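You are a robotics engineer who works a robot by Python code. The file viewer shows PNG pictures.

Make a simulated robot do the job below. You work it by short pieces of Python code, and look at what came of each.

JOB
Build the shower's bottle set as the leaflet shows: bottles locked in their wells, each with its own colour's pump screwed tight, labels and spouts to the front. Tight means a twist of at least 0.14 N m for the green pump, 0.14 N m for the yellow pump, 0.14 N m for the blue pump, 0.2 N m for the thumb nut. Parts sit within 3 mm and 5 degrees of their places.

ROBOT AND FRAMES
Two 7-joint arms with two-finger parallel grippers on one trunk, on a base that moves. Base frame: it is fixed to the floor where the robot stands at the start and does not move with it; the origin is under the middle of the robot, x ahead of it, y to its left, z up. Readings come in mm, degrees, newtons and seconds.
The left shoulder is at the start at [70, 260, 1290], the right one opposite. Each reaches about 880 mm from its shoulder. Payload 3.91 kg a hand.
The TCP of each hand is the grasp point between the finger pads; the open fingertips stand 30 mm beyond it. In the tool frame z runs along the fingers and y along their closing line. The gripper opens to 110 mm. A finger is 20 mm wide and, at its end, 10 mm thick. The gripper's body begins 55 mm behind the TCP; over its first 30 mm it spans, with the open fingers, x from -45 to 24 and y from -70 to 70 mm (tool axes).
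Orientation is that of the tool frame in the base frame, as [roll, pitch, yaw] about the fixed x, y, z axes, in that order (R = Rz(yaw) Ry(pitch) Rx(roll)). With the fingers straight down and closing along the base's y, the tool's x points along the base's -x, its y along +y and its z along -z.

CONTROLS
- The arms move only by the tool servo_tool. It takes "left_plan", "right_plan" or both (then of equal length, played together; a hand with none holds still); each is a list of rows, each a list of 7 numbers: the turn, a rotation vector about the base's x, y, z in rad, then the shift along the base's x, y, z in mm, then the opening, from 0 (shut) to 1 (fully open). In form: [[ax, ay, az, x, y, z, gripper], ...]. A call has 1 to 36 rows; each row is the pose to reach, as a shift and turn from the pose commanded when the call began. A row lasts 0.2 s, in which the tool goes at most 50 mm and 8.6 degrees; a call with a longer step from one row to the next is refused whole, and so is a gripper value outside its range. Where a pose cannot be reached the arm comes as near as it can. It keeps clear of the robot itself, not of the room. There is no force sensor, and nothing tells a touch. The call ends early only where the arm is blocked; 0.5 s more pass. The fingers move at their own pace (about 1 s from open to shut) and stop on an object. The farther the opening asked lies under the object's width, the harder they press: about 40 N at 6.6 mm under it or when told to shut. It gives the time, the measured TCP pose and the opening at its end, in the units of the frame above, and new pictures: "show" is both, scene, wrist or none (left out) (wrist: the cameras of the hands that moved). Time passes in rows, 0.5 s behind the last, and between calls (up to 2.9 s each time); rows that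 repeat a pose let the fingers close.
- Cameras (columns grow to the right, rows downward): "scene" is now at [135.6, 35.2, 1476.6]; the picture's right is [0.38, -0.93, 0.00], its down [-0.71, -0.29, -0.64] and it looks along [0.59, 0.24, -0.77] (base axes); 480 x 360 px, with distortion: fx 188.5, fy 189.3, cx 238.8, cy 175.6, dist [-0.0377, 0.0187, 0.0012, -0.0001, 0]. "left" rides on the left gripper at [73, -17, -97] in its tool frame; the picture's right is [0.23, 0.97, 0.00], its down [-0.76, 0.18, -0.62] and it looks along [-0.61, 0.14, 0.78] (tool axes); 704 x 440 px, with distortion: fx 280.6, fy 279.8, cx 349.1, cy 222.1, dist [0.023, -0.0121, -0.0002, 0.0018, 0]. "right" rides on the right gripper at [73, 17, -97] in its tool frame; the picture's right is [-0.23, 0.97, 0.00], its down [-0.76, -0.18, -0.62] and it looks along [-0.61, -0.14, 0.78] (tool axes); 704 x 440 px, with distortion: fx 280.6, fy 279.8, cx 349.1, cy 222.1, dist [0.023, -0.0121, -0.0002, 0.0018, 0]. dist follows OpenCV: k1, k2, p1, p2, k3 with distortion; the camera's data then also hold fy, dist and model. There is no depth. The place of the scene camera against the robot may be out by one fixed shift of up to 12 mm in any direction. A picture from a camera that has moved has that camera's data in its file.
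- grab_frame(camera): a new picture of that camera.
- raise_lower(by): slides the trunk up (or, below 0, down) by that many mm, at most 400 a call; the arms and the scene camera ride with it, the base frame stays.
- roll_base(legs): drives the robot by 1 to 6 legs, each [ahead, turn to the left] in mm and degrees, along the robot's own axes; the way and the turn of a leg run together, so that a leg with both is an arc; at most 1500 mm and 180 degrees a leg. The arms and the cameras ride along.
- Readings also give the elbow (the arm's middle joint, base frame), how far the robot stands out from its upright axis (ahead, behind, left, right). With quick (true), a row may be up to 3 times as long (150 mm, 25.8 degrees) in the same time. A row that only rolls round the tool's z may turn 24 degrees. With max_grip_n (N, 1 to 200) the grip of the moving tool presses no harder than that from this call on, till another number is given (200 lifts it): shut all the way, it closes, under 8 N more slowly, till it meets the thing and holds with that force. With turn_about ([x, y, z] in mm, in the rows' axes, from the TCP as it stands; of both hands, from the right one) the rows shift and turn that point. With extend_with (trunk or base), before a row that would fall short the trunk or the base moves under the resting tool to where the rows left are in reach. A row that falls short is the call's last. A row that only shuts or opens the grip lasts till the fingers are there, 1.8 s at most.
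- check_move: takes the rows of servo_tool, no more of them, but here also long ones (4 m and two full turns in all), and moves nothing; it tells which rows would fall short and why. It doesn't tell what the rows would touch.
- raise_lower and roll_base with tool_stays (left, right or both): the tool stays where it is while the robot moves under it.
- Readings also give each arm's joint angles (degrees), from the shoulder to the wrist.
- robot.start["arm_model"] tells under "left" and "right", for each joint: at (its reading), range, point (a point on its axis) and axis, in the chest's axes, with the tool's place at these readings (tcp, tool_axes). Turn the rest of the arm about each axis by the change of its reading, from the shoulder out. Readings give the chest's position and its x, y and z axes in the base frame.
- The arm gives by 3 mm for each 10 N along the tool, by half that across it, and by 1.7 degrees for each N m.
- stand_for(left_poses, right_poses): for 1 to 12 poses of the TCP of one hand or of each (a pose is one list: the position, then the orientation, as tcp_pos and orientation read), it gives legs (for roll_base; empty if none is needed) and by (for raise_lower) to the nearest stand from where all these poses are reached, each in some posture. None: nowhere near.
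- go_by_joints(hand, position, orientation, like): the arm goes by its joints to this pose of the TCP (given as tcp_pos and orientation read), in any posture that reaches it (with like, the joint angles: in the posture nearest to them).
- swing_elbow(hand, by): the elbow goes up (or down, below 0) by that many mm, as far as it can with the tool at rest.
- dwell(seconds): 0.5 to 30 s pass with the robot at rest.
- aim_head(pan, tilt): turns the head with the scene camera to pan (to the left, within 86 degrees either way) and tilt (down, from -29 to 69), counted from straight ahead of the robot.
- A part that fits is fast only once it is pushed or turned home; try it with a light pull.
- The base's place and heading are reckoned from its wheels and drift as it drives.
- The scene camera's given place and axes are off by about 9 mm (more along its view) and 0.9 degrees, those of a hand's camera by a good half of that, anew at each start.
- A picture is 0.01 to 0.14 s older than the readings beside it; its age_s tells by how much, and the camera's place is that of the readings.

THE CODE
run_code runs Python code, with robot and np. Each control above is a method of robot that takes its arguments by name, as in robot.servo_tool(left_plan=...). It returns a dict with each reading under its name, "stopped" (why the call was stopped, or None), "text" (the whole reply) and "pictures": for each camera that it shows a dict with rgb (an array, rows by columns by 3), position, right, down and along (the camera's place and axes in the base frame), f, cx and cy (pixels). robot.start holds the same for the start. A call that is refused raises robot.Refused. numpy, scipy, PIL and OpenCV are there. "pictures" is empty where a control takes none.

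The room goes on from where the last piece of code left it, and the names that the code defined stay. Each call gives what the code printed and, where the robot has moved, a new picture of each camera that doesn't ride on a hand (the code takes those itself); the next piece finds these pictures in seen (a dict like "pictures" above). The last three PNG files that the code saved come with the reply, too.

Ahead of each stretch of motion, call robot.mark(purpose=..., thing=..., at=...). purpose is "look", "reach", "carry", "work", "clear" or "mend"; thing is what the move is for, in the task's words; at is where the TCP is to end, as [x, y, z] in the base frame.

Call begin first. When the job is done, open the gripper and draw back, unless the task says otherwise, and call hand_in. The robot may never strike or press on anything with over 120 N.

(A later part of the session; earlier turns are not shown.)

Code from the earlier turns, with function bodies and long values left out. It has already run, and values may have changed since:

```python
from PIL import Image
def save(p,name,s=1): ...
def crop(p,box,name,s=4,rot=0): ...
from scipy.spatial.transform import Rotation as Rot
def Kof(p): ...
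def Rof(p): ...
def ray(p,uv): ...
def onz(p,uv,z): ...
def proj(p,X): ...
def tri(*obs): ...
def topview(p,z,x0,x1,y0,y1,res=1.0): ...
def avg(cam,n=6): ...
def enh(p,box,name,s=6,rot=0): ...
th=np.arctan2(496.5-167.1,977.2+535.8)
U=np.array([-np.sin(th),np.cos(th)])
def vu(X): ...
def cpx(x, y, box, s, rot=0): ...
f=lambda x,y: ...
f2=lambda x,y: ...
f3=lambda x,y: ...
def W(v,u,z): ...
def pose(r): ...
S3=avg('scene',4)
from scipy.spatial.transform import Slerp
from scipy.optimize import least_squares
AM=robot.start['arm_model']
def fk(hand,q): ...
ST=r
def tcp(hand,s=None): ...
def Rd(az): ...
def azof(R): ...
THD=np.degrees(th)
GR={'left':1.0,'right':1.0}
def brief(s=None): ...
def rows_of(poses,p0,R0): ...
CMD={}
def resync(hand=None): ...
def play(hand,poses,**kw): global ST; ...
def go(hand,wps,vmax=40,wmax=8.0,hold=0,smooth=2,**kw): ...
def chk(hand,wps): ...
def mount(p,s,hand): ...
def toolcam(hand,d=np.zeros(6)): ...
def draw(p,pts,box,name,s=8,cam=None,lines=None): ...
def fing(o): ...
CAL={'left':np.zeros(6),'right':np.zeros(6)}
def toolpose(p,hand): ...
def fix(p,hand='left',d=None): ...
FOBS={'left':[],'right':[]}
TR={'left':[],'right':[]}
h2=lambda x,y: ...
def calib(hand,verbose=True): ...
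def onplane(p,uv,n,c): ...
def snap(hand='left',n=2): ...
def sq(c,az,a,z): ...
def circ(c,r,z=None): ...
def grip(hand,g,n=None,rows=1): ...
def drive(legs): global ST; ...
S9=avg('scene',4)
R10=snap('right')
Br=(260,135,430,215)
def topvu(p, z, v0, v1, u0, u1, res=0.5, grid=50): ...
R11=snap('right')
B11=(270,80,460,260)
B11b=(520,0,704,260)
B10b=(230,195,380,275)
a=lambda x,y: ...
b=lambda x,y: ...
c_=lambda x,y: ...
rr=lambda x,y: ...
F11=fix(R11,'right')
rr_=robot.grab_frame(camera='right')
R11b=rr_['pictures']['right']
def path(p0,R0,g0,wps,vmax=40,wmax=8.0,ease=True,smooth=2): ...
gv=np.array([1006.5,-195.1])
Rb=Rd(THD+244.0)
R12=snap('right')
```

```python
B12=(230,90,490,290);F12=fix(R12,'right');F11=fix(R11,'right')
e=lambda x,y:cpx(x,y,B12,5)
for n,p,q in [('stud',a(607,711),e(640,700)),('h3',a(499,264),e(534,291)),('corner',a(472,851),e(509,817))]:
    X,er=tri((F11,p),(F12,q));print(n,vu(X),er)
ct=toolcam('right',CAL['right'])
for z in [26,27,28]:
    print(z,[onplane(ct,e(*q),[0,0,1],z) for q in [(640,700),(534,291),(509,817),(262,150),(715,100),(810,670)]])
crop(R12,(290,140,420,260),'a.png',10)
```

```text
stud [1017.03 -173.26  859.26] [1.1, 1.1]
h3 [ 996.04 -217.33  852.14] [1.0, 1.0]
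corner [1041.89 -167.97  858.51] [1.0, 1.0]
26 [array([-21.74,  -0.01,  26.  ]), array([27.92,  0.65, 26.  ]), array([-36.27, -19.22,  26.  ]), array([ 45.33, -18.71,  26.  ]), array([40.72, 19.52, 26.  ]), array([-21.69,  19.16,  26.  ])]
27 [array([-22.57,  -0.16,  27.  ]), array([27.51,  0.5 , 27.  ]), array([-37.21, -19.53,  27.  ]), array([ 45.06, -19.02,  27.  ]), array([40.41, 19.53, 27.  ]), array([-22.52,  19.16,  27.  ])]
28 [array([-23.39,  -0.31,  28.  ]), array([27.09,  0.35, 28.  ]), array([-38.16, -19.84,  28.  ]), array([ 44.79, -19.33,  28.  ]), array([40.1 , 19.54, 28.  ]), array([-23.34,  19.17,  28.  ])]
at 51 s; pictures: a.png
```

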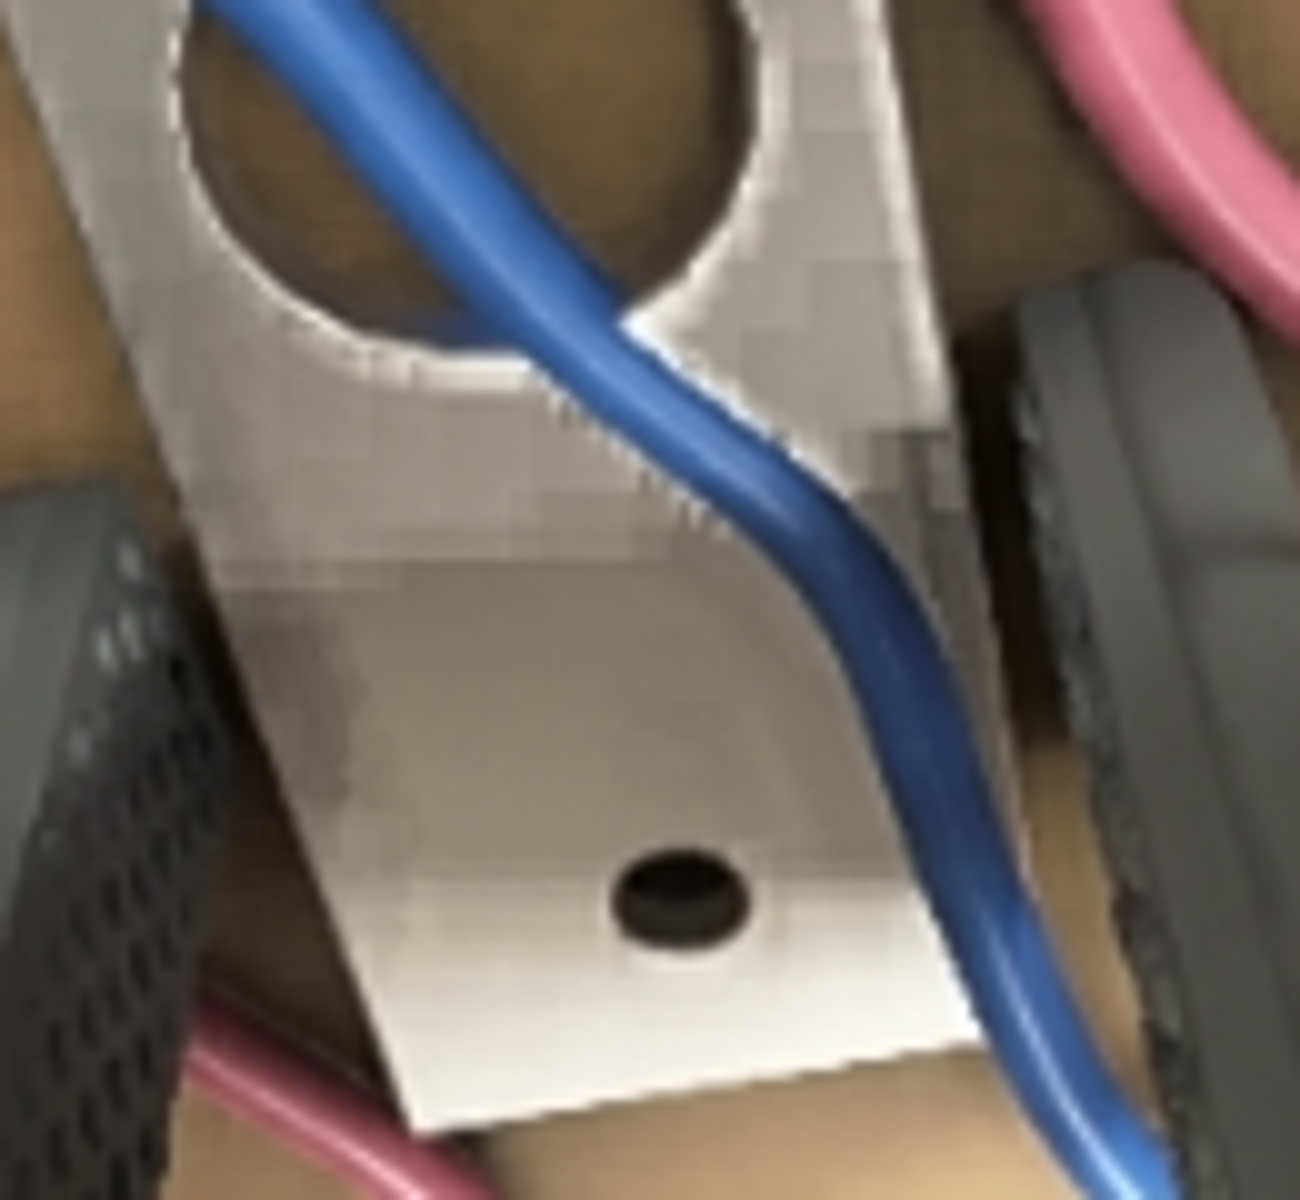

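```python
play('right',[(W(*gv,888.3),Rb,.41)]+[(W(*gv,888.3),Rb,0)]*4,max_grip_n=80)
print(ST['right_opening'])
dW=-Rb[:,0]          # along the bar, toward the near end
nW=np.cross(dW,[0,0,1.])
def tilt(deg): return Rot.from_rotvec(np.radians(deg)*nW).as_matrix()
print(tilt(6)@dW)
P0=W(*gv,889.8);piv=P0-dW*230+[0,0,-30]
def tp(deg,s=0): return (piv+tilt(deg)@(P0-piv+dW*s),tilt(deg)@Rb,0)
robot.mark(purpose='carry',thing='lock bar',at=list(tp(6,340)[0]))
if 35<ST['right_opening']<41:
    play('right',[tp(k) for k in (0.7,2,3.5,5,6)])
R13=snap('right');brief();crop(R13,B12,'a.png',5)
S13=avg('scene',2);crop(S13,(220,180,480,360),'b.png',6)
```

```text
39.2
[0.24 0.97 0.1 ]
cmd [1004.57 -199.05  913.68] meas [1004.07 -199.36  914.1 ] fromcam [1003.68 -199.34  912.13] rot meas [ 0.19 -0.05  0.22] rot cam [ 0.2  -0.15  0.27]
left vu [1120.71 -754.68 1249.8 ] az 192.52 zaxis [-0.04  0.09] open 45.4 q [-0.3, 134.6, 11.3, 129.3, -64.1, 38.9, -22.4]
right vu [1004.07 -199.36  914.1 ] az 244.22 zaxis [1.44 6.02] open 39.2 q [91.4, 9.0, -117.1, 98.4, -68.9, -0.1, -67.2]
t 54.2 stopped None base (array([1467.21, -324.24]), np.float64(-181.78238094707547)) chest z 1289.8 {}
at 54 s; pictures: scene, a.png, b.png
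```

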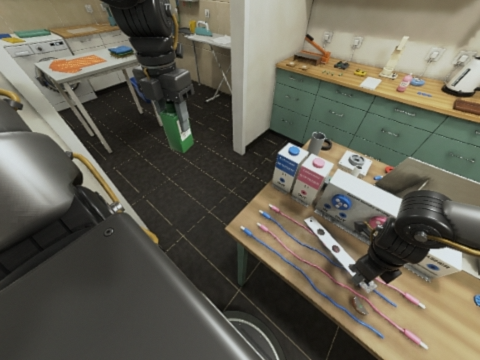

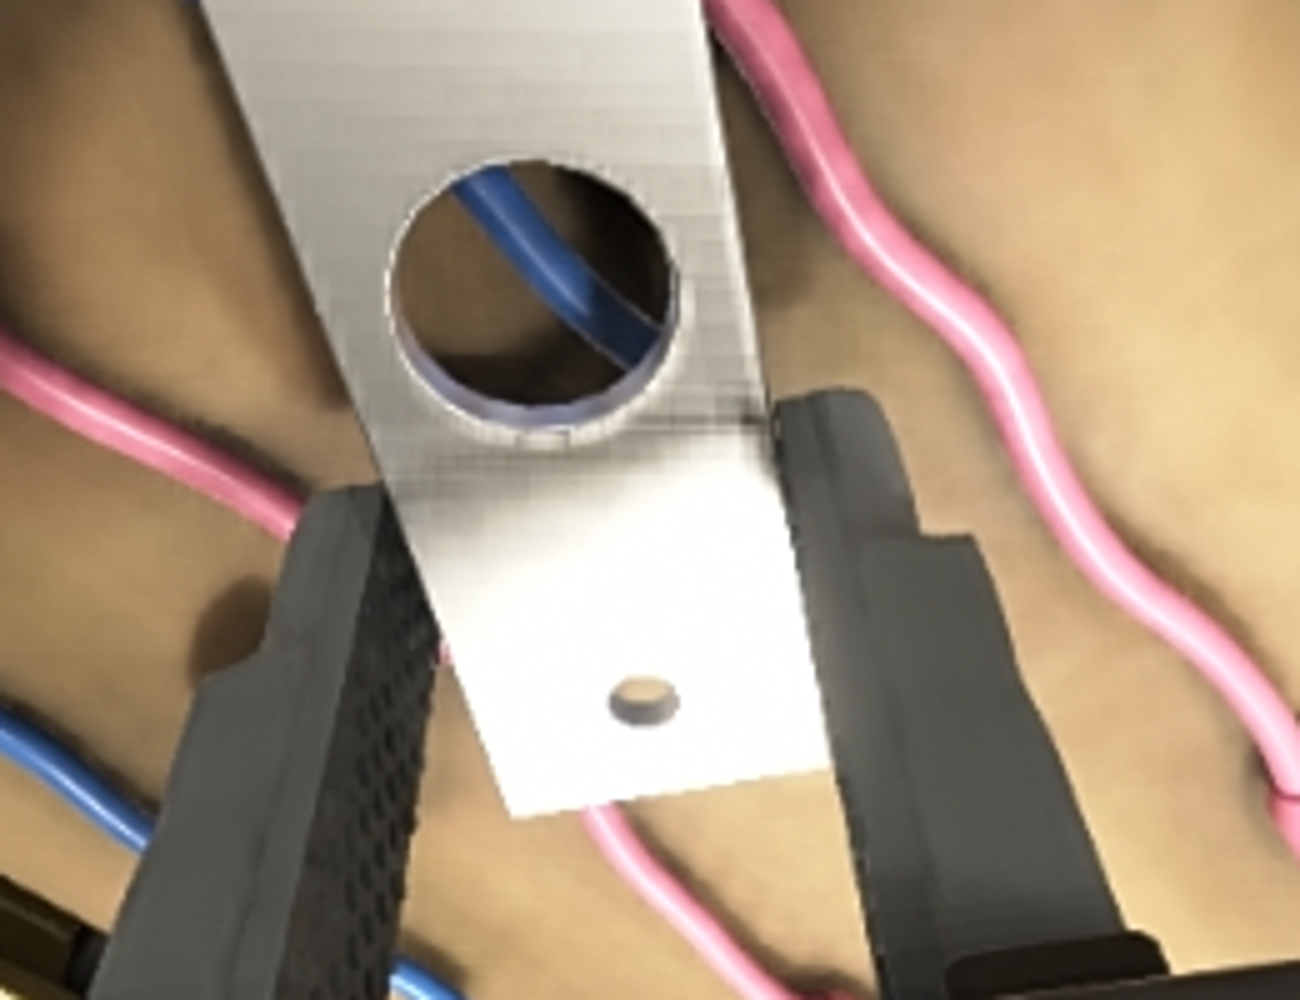

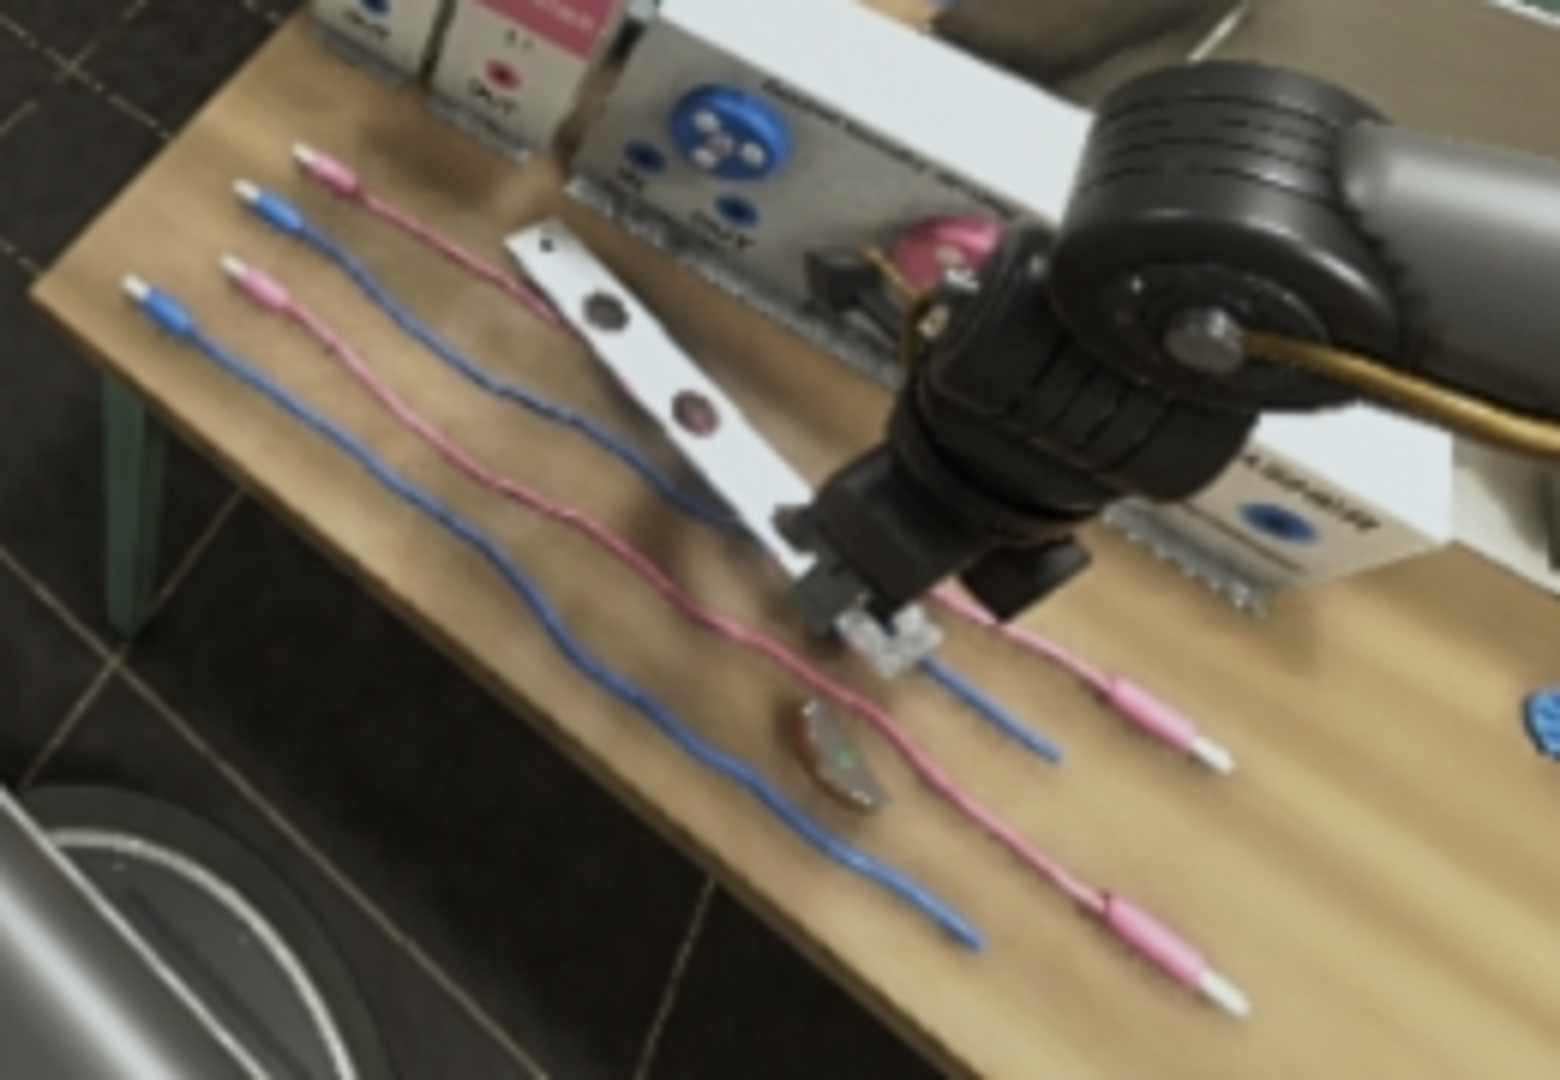

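```python
robot.mark(purpose='carry',thing='lock bar',at=list(W(1130,-230,1210)))
go('right',[(W(1012,-200,1000),Rb,0,30),(W(1130,-230,1210),Rb,0,40)])
R14=snap('right');brief();print(ST['stands out'],ST['right_elbow'])
ct=toolcam('right',CAL['right'])
draw(R14,[],B12,'a.png',4,ct,[circ([-22.5,0,27],3.75),circ([27.5,0.3,27],13)])
S14=avg('scene',2);save(S14,'b.png',3)
X,er=tri((S9,(858/3,183/3)),(S3,(262/3,137/3)));print(vu(X),er)
print(vu(onplane(S9,(858/3,183/3),[*U,0],880)),vu(onplane(S9,(722/3,245/3),[*U,0],480)),vu(onz(S9,(900/3,335/3),859)),vu(onz(S9,(785/3,415/3),859)))
```

```text
cmd [1130. -230. 1210.] meas [1129.72 -229.58 1209.3 ] fromcam [1130.62 -228.64 1208.54] rot meas [ 0.1  -0.02 -0.08] rot cam [ 0.09 -0.06 -0.04]
left vu [1120.63 -754.56 1249.8 ] az 192.52 zaxis [-0.04  0.09] open 45.4 q [-0.2, 134.7, 11.4, 129.1, -64.2, 39.1, -22.6]
right vu [1129.72 -229.58 1209.3 ] az 243.92 zaxis [0.02 0.1 ] open 39.2 q [128.4, 15.0, -92.3, 132.3, -68.8, 32.1, -33.0]
t 57.0 stopped None base (array([1467.21, -324.24]), np.float64(-181.78238094707547)) chest z 1289.2 {}
[445.0, 284.0, 608.0, 396.0] [1086.5, 253.2, 1521.4]
[ 840.62  965.47 1107.76] [0.2, 0.2]
[ 882.38  880.   1134.99] [ 874.71  480.   1141.71] [1021.75  915.04  859.  ] [987.41 524.25 859.  ]
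at 57 s; pictures: scene, a.png, b.png
```

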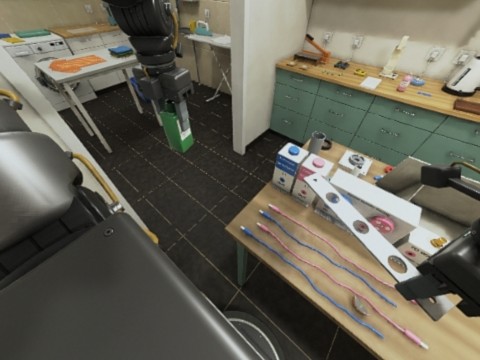

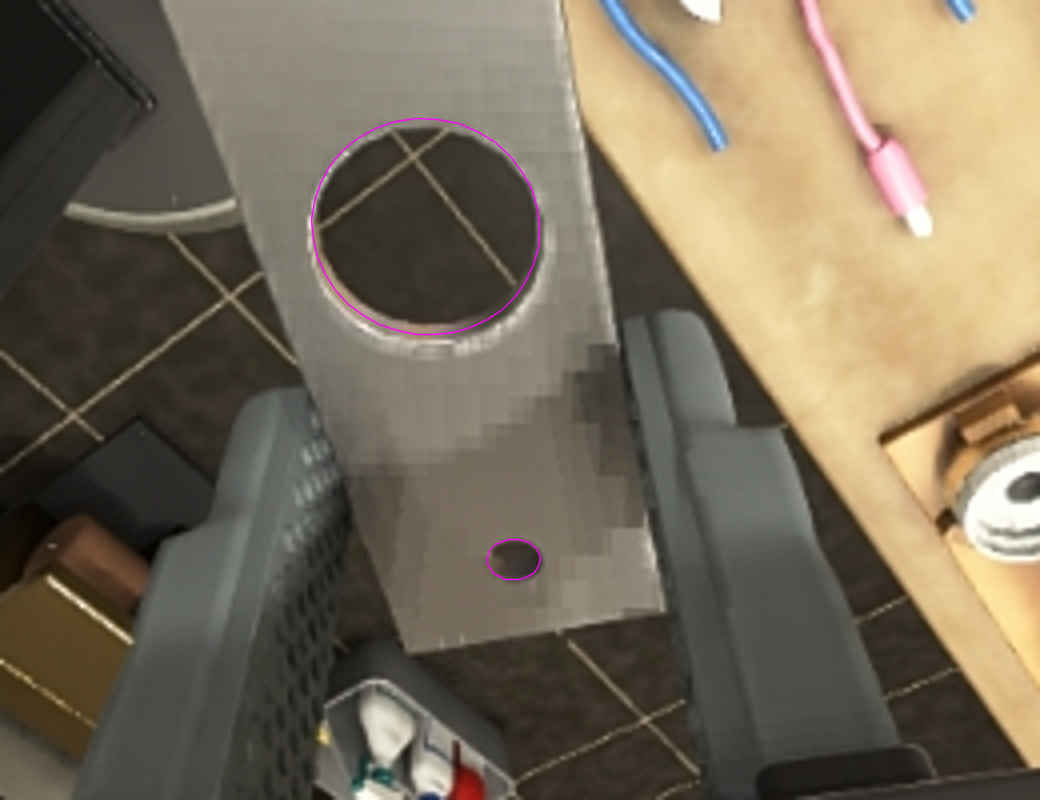

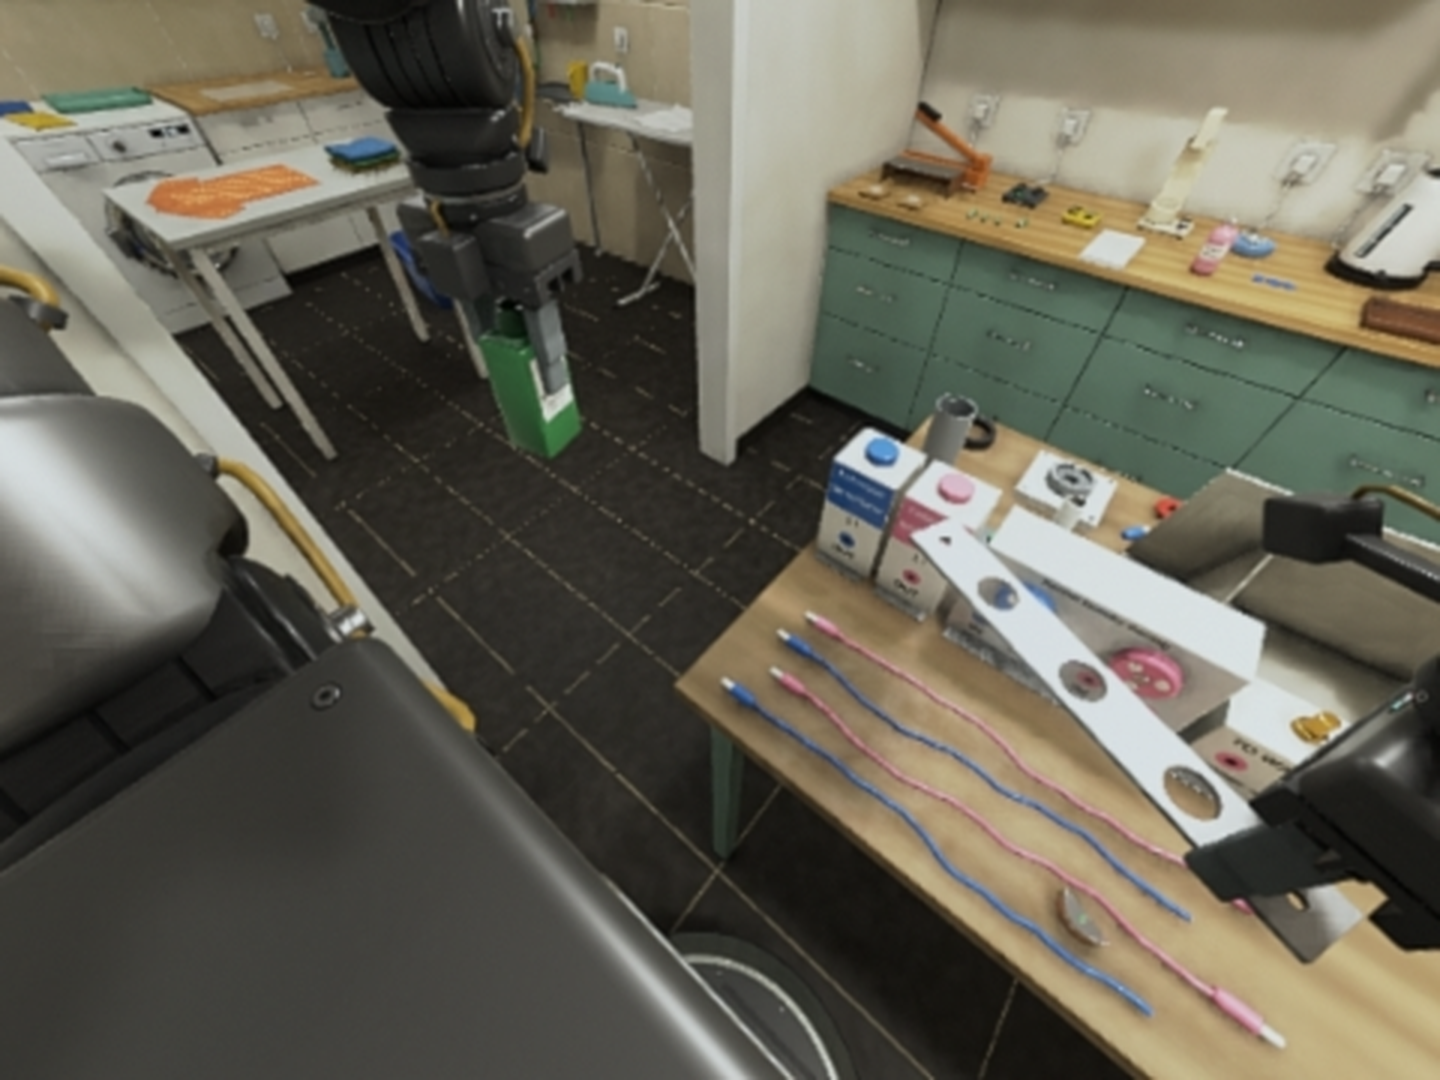

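```python
robot.mark(purpose='carry',thing='green bottle and lock bar',at=list(W(470,830,1100)))
p,R=CMD['left'];go('left',[(p+[0,0,50],R,0)],vmax=30)
drive([[0,-90.4],[1255,0],[545,90],[60,0]])
S15=avg('scene',4);save(S15,'a.png',3)
R15=avg('right',1);save(R15,'b.png',1.5)
```

```text
left vu [ 851.03 1140.67 1299.8 ] az 147.12 zaxis [ 0.09 -0.04] open 45.4 q [2.8, 139.4, 12.1, 123.5, -67.0, 47.2, -27.8]
right vu [1233.51 1504.12 1210.8 ] az 198.62 zaxis [0.09 0.05] open 39.2 q [128.3, 14.9, -92.2, 132.2, -68.9, 32.1, -33.0]
t 74.8 stopped stopped in leg 3: the robot was blocked (the scanner: something stands in an arm's way); the commanded pose is now the measured one base (array([1400.49, 1196.97]), np.float64(133.11761905292454)) chest z 1288.9 {}
at 75 s; pictures: scene, a.png, b.png
```

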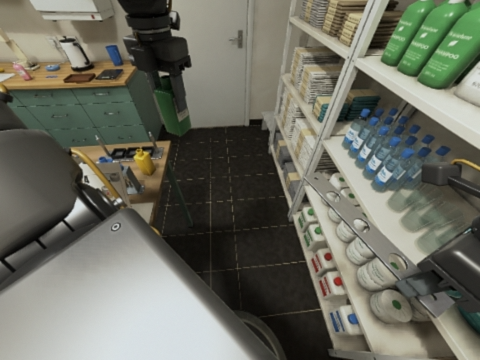

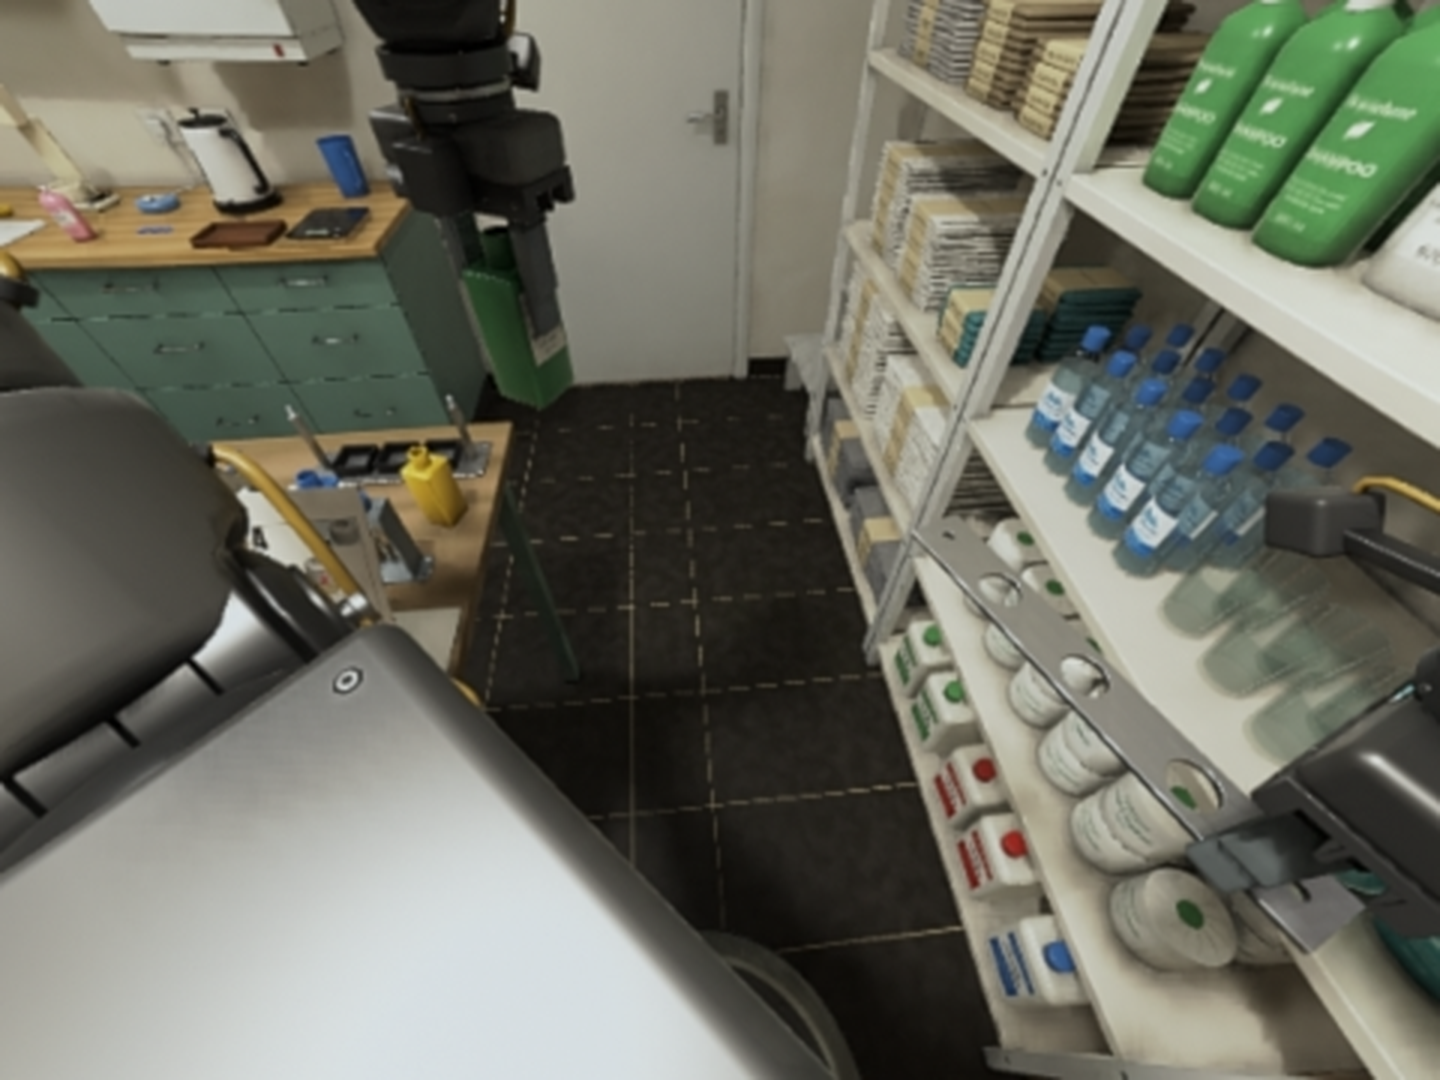

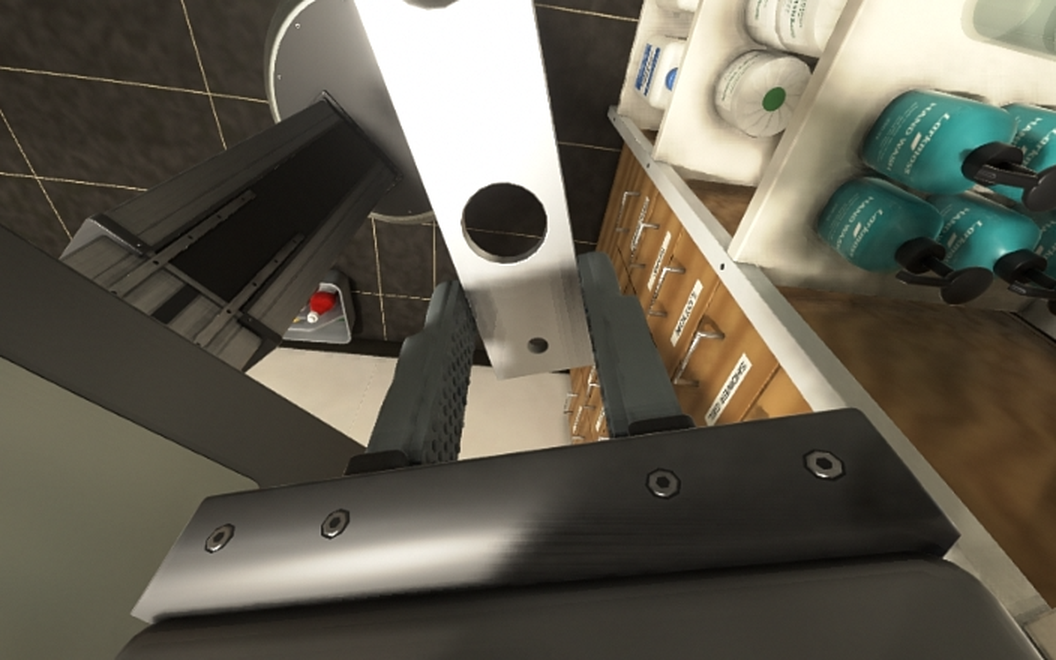

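```python
print(ST['text'])
print('elbow',vu(np.array(ST['right_elbow'])))
for n,uv in dict(post1=(990,1050),post2=(872,665),post3=(808,462),leg=(573,683),door=(745,378),door2=(570,385),cab=(470,420),stool=(790,392)).items():
    print(n,vu(onz(S15,np.array(uv)/3,0)))
for n,uv in dict(corner=(513,423),e2=(450,680),e3=(215,443),plate=(492,441),yel=(447,527)).items():
    print(n,vu(onz(S15,np.array(uv)/3,859)))
print('post',vu(onz(fix(R15,'right'),(612/1.5,110/1.5),0)))
X,er=tri((S15,(990/3,1050/3)),(fix(R15,'right'),(612/1.5,110/1.5)));print(vu(X),er)
crop(S15,(80,120,180,210),'a.png',13)
```

```text
time_s: 74.8
left_tcp_pos: [588.9, 1295.6, 1299.8]
left_orientation: [180.0, 0.1, 159.4]
left_opening: 45.4
left_joint angles: [2.8, 139.4, 12.1, 123.5, -67.0, 47.2, -27.8]
left_elbow: [762.7, 1103.0, 1577.8]
right_tcp_pos: [885.3, 1732.1, 1210.8]
right_orientation: [180.0, 0.1, -149.1]
right_opening: 39.2
right_joint angles: [128.3, 14.9, -92.2, 132.2, -68.9, 32.1, -33.0]
right_elbow: [1008.3, 1941.5, 1522.7]
trunk travel left (down, up): [-800.0, 140.0]
robot x, y, heading: [1113.8, 1467.5, 145.4]
stands out: [445.0, 284.0, 583.0, 396.0]
chest position: [1116.2, 1464.6, 1288.9]
chest axes: [[-0.8214, 0.5704, -0.0003], [-0.5704, -0.8214, -0.0002], [-0.0003, 0.0, 1.0]]
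head pan, tilt: [40.0, 48.1]
stopped in leg 3: the robot was blocked (the scanner: something stands in an arm's way); the commanded pose is now the measured one
elbow [1398.24 1682.57 1522.7 ]
post1 [1370.   1767.36    0.  ]
post2 [ 542.58 1788.47    0.  ]
post3 [-337.87 1806.19    0.  ]
leg [492.23 931.41   0.  ]
door [-940.8  1651.94    0.  ]
door2 [-986.7   851.23    0.  ]
cab [-781.32  437.85    0.  ]
stool [-807.15 1835.08    0.  ]
corner [430.54 983.51 859.  ]
e2 [924.48 965.28 859.  ]
e3 [417.91 470.33 859.  ]
plate [476.64 953.24 859.  ]
yel [671.28 914.44 859.  ]
post [1376.11 1760.29    0.  ]
[1367.08 1749.72   50.64] [0.5, 0.5]
at 75 s; pictures: a.png
```

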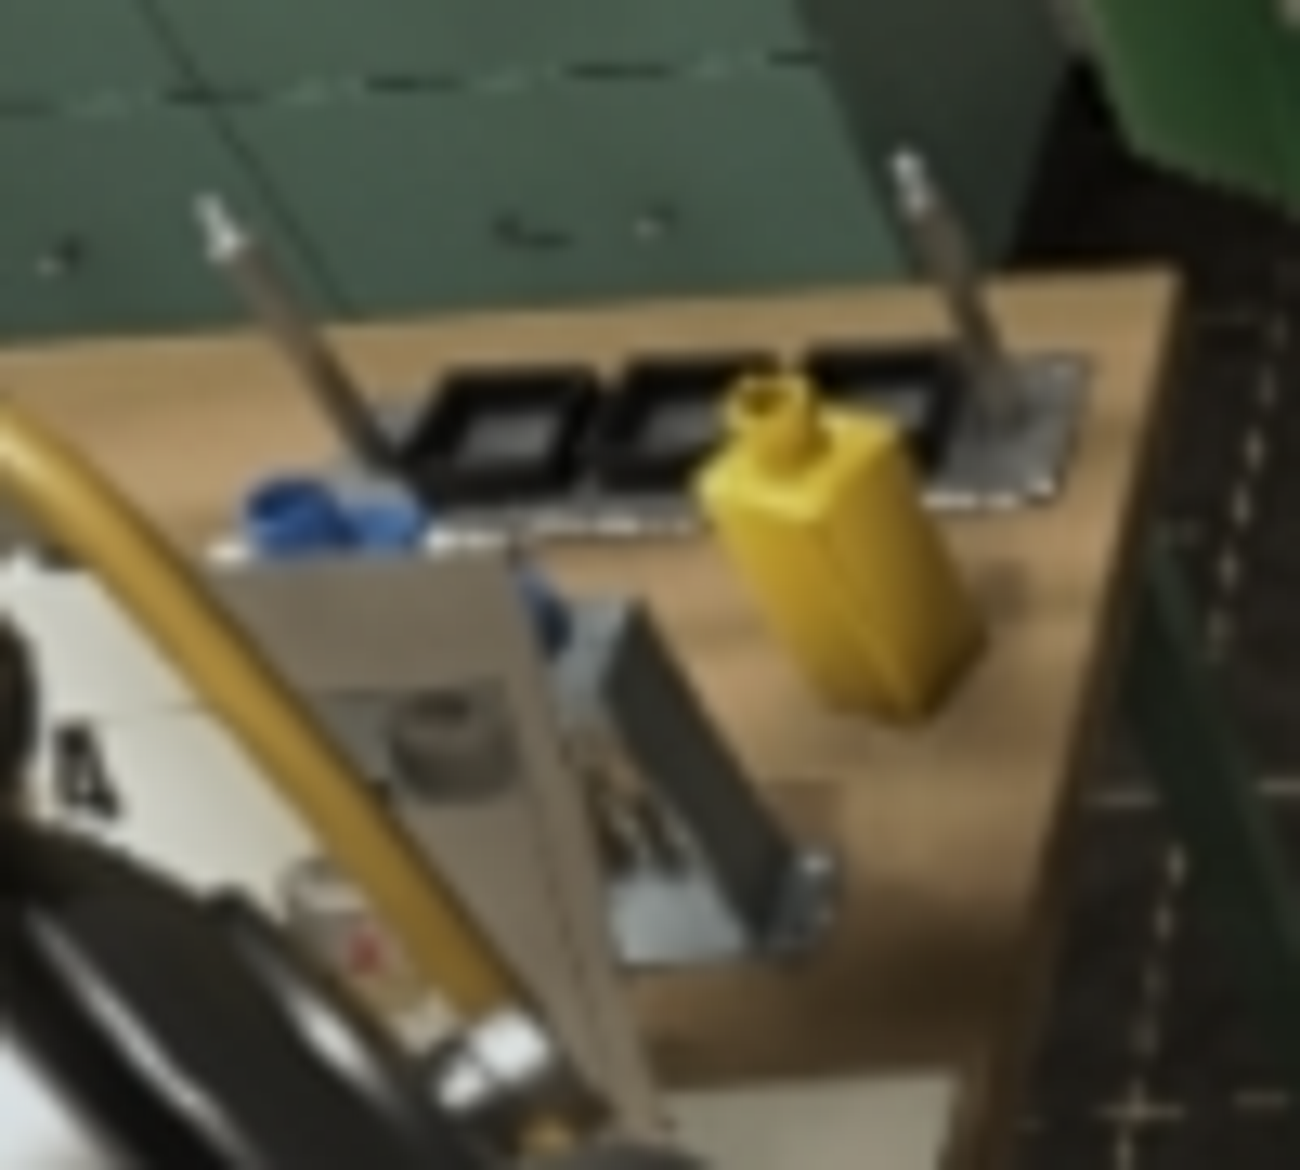

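```python
robot.mark(purpose='carry',thing='green bottle and lock bar',at=list(W(520,880,1100)))
drive([[0,23],[300,22],[680,0],[495,90],[225,0],[0,90]])
```

```text
left vu [ 470.74 1178.33 1300.3 ] az 9.82 zaxis [-0.  0.] open 45.4 q [2.8, 139.4, 12.0, 123.4, -67.0, 47.2, -27.9]
right vu [ 434.7   653.18 1208.6 ] az 61.22 zaxis [-0.06 -0.19] open 39.2 q [128.3, 15.0, -92.2, 132.3, -69.0, 32.1, -33.0]
t 90.9 stopped None base (array([102.31, 766.07]), np.float64(-4.482380947075476)) chest z 1288.9 {'cut short': 'leg 4'}
at 91 s; pictures: scene
```

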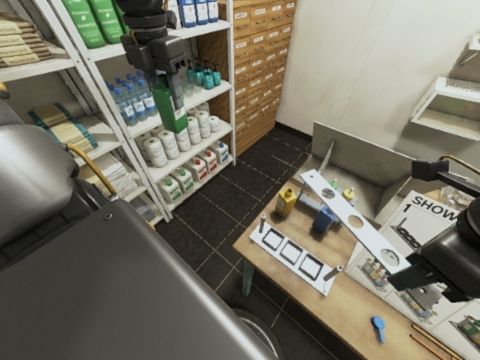

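```python
S16=avg('scene',4);Bs=(220,150,480,360);crop(S16,Bs,'a.png',6)
R16=snap('right');save(R16,'b.png',2)
Image.fromarray(topvu(S16,864,380,800,500,1020,0.4,50)).save('c.png')
```

```text
cmd [ 434.7   653.18 1208.6 ] meas [ 434.7   653.18 1208.6 ] fromcam [ 435.65  652.73 1208.56] rot meas [0. 0. 0.] rot cam [ 0.13 -0.07 -0.05]
at 91 s; pictures: a.png, b.png, c.png
```

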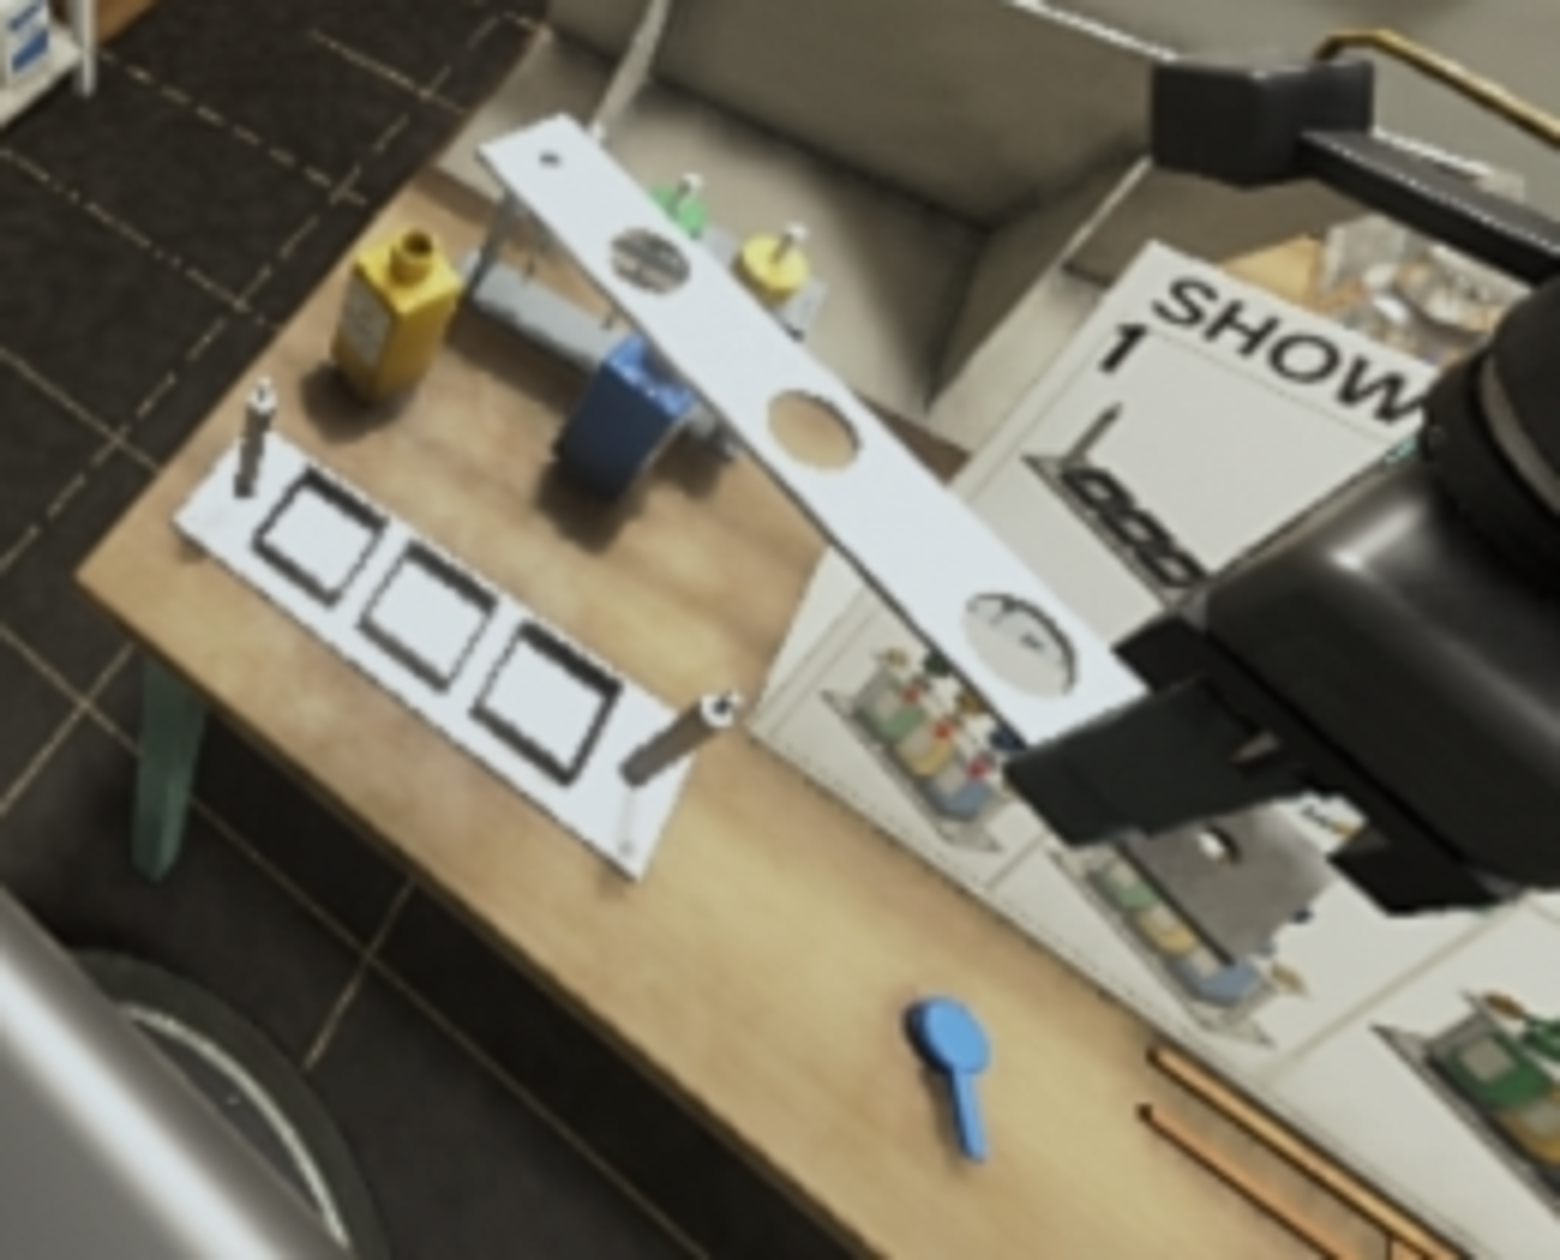

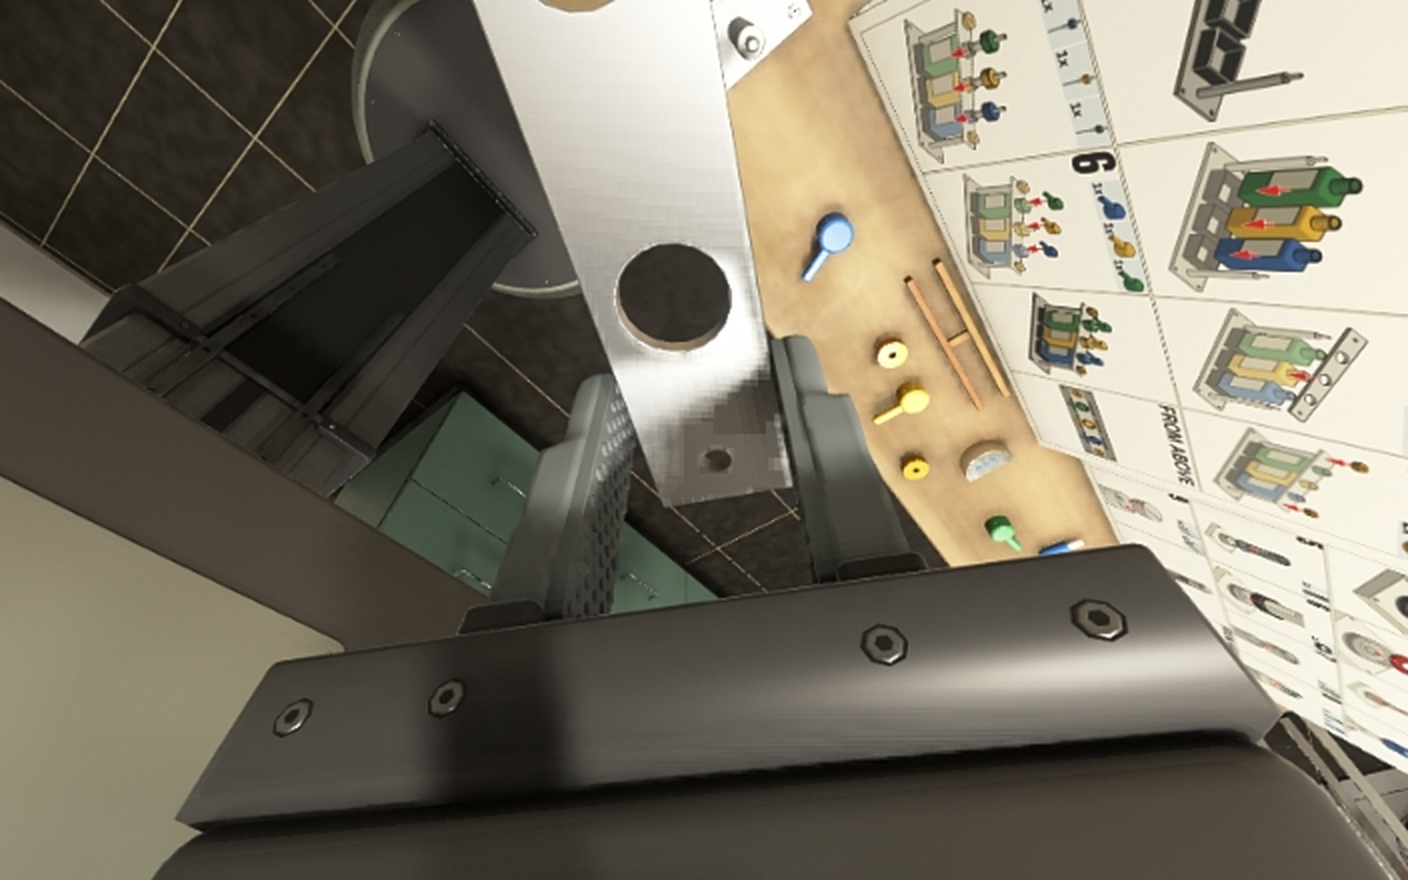

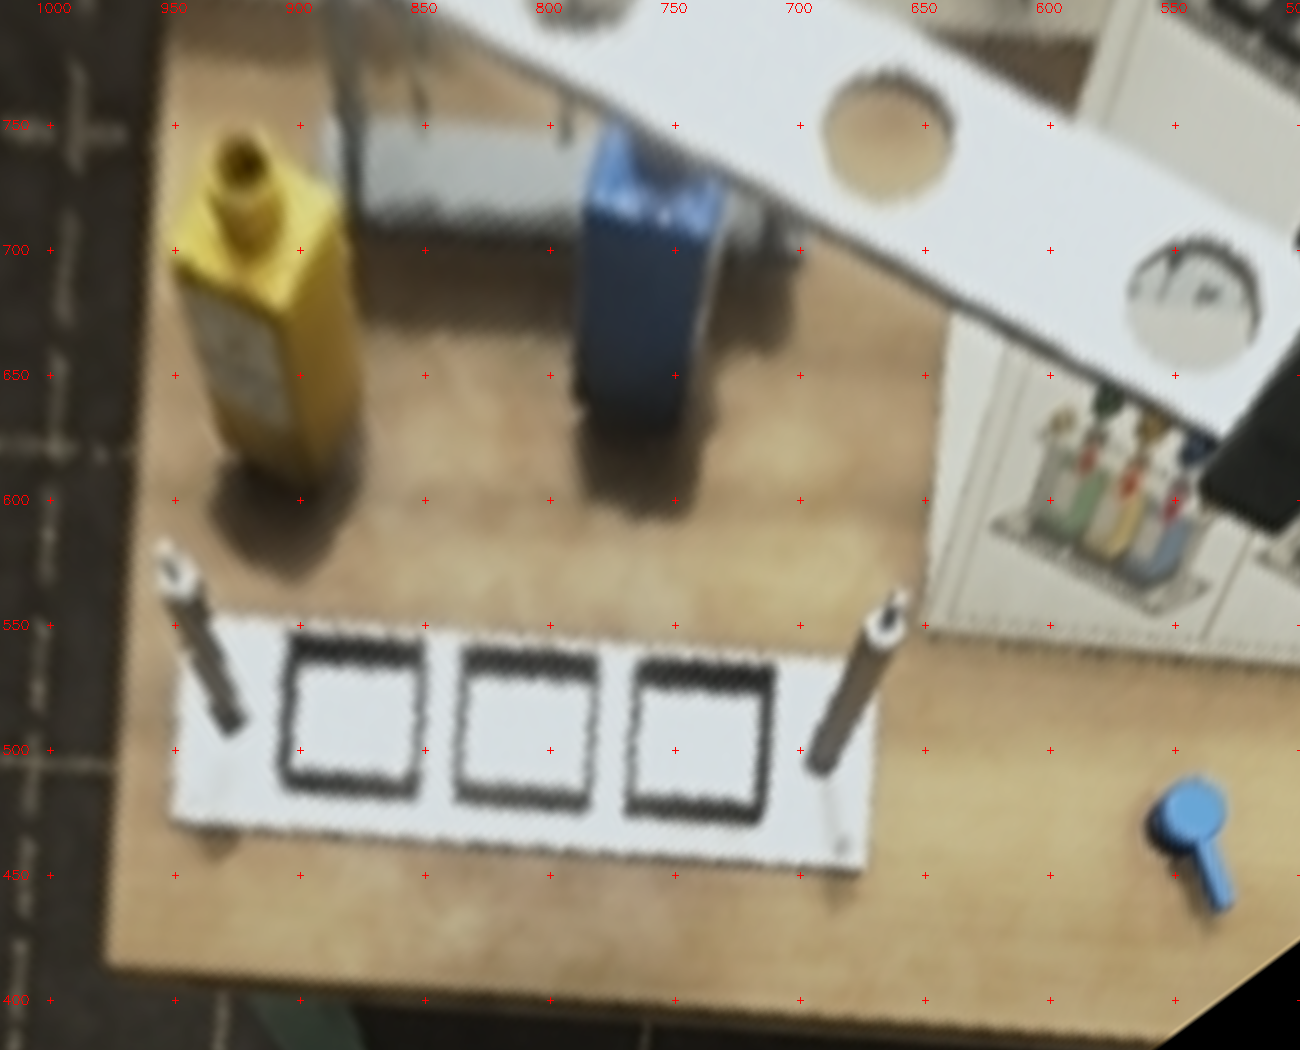

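```python
wg_old=W(513,878,0);post_old=W(496,691,0)
th=th-np.radians(3.9);THD=np.degrees(th)
V=np.array([np.cos(th),np.sin(th)]);U=np.array([-np.sin(th),np.cos(th)])
wg=vu(wg_old);print(wg,vu(post_old));brief()
def go2(wl,wr,vmax=40,wmax=8.0,**kw):
    global ST
    pl=path(*CMD['left'],GR['left'],wl,vmax,wmax);pr=path(*CMD['right'],GR['right'],wr,vmax,wmax)
    n=max(len(pl),len(pr));pl+=[pl[-1]]*(n-len(pl));pr+=[pr[-1]]*(n-len(pr));assert n<=36
    f=lambda ps,h:[[float(x) for x in rw] for rw in rows_of(ps,*CMD[h])]
    ST=robot.servo_tool(left_plan=f(pl,'left'),right_plan=f(pr,'right'),**kw)
    ok=True
    for h,ps in(('left',pl),('right',pr)):
        CMD[h]=ps[-1][:2];GR[h]=ps[-1][2]
        if ST['stopped'] or np.linalg.norm(tcp(h)[0]-ps[-1][0])>8: ok=False
    if not ok: print('!!',ST['text']);resync()
    return ok
wl=[(W(wg[0]-10,wg[1]+60,1170),Rd(THD-70),0),(W(wg[0],wg[1],1100),Rd(THD-90),0)]
wr=[(W(400,400,1190),Rd(THD+85),0)]
chk('left',wl+[(W(wg[0],wg[1],960),Rd(THD-90),0)]);chk('right',wr)
```

```text
[452.09 910.86   0.  ] [447.85 723.14   0.  ]
left vu [ 389.51 1207.62 1300.3 ] az 13.72 zaxis [-0.  0.] open 45.4 q [2.8, 139.4, 12.0, 123.4, -67.0, 47.2, -27.9]
right vu [ 389.27  681.23 1208.6 ] az 65.12 zaxis [-0.06 -0.19] open 39.2 q [128.3, 15.0, -92.2, 132.3, -69.0, 32.1, -33.0]
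t 90.9 stopped None base (array([ 49.97, 771.26]), np.float64(-0.5823809470754755)) chest z 1288.9 {'cut short': 'leg 4'}
left hand would fall short: row 5, 6, 7 (row 5: joint 1, 2, 5 at its end (1 is at the shoulder); short by 60.0 mm and 14.0 degrees; another posture of the arm reaches the last pose; with extend_with the robot looks for a place from which the rows are in reach)
every row is in reach
at 91 s; pictures: scene
```

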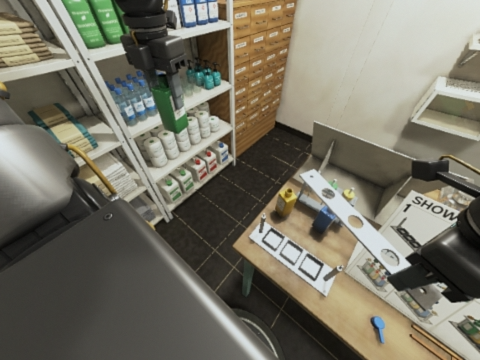

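```python
def tochest(p,R,s=None):
    s=s or ST;C=np.array(s['chest axes']).T;c=np.array(s['chest position'])
    return C.T@(p-c),C.T@R
def ik(hand,p,R,q0,wreg=0.0,qref=None):
    pc,Rc=tochest(p,R);rg=np.array(AM[hand]['range'])
    def f(q):
        a,B,_=fk(hand,q)
        return np.concatenate([(a-pc),300*Rot.from_matrix(B@Rc.T).as_rotvec(),wreg*(q-(q0 if qref is None else qref))])
    s=least_squares(f,np.clip(q0,rg[:,0]+.1,rg[:,1]-.1),bounds=(rg[:,0],rg[:,1]))
    return s.x,np.linalg.norm(s.fun[:6])
def family(hand,p,R,n=40):
    rg=np.array(AM[hand]['range']);rs=np.random.RandomState(0);out=[]
    for i in range(n):
        q,e=ik(hand,p,R,rs.uniform(rg[:,0],rg[:,1]),0.001)
        if e<1: out.append((np.min(np.minimum(q-rg[:,0],rg[:,1]-q)),q,fk(hand,q)[2][3]))
    return sorted(out,key=lambda t:-t[0])
for m,q,e in family('left',W(wg[0],wg[1],1050),Rd(THD-90),60)[:22]: print(round(m),q.round(),e.round())
```

```text
15 [ 117.   17. -122.  129.  -56.    6.  -72.] [407. 343. 152.]
7 [ 103.   22. -101.  129.  -77.    5.  -73.] [425. 372.  76.]
5 [102.  22. -99. 129. -79.   5. -73.] [426. 373.  68.]
4 [101.  22. -99. 129. -80.   5. -73.] [426. 374.  67.]
2 [100.  22. -97. 129. -82.   5. -73.] [427. 375.  60.]
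0 [ 98.  22. -95. 129. -84.   5. -73.] [428. 375.  50.]
0 [ 98.  22. -95. 129. -84.   5. -73.] [428. 375.  50.]
0 [ 98.  22. -95. 129. -84.   5. -73.] [428. 375.  50.]
0 [ 98.  22. -95. 129. -84.   5. -73.] [428. 375.  50.]
0 [ 98.  22. -95. 129. -84.   5. -73.] [428. 375.  50.]
0 [ 98.  22. -95. 129. -84.   5. -73.] [428. 375.  50.]
0 [ 98.  22. -95. 129. -84.   5. -73.] [428. 375.  50.]
at 91 s; pictures: none, as the robot has not moved
```

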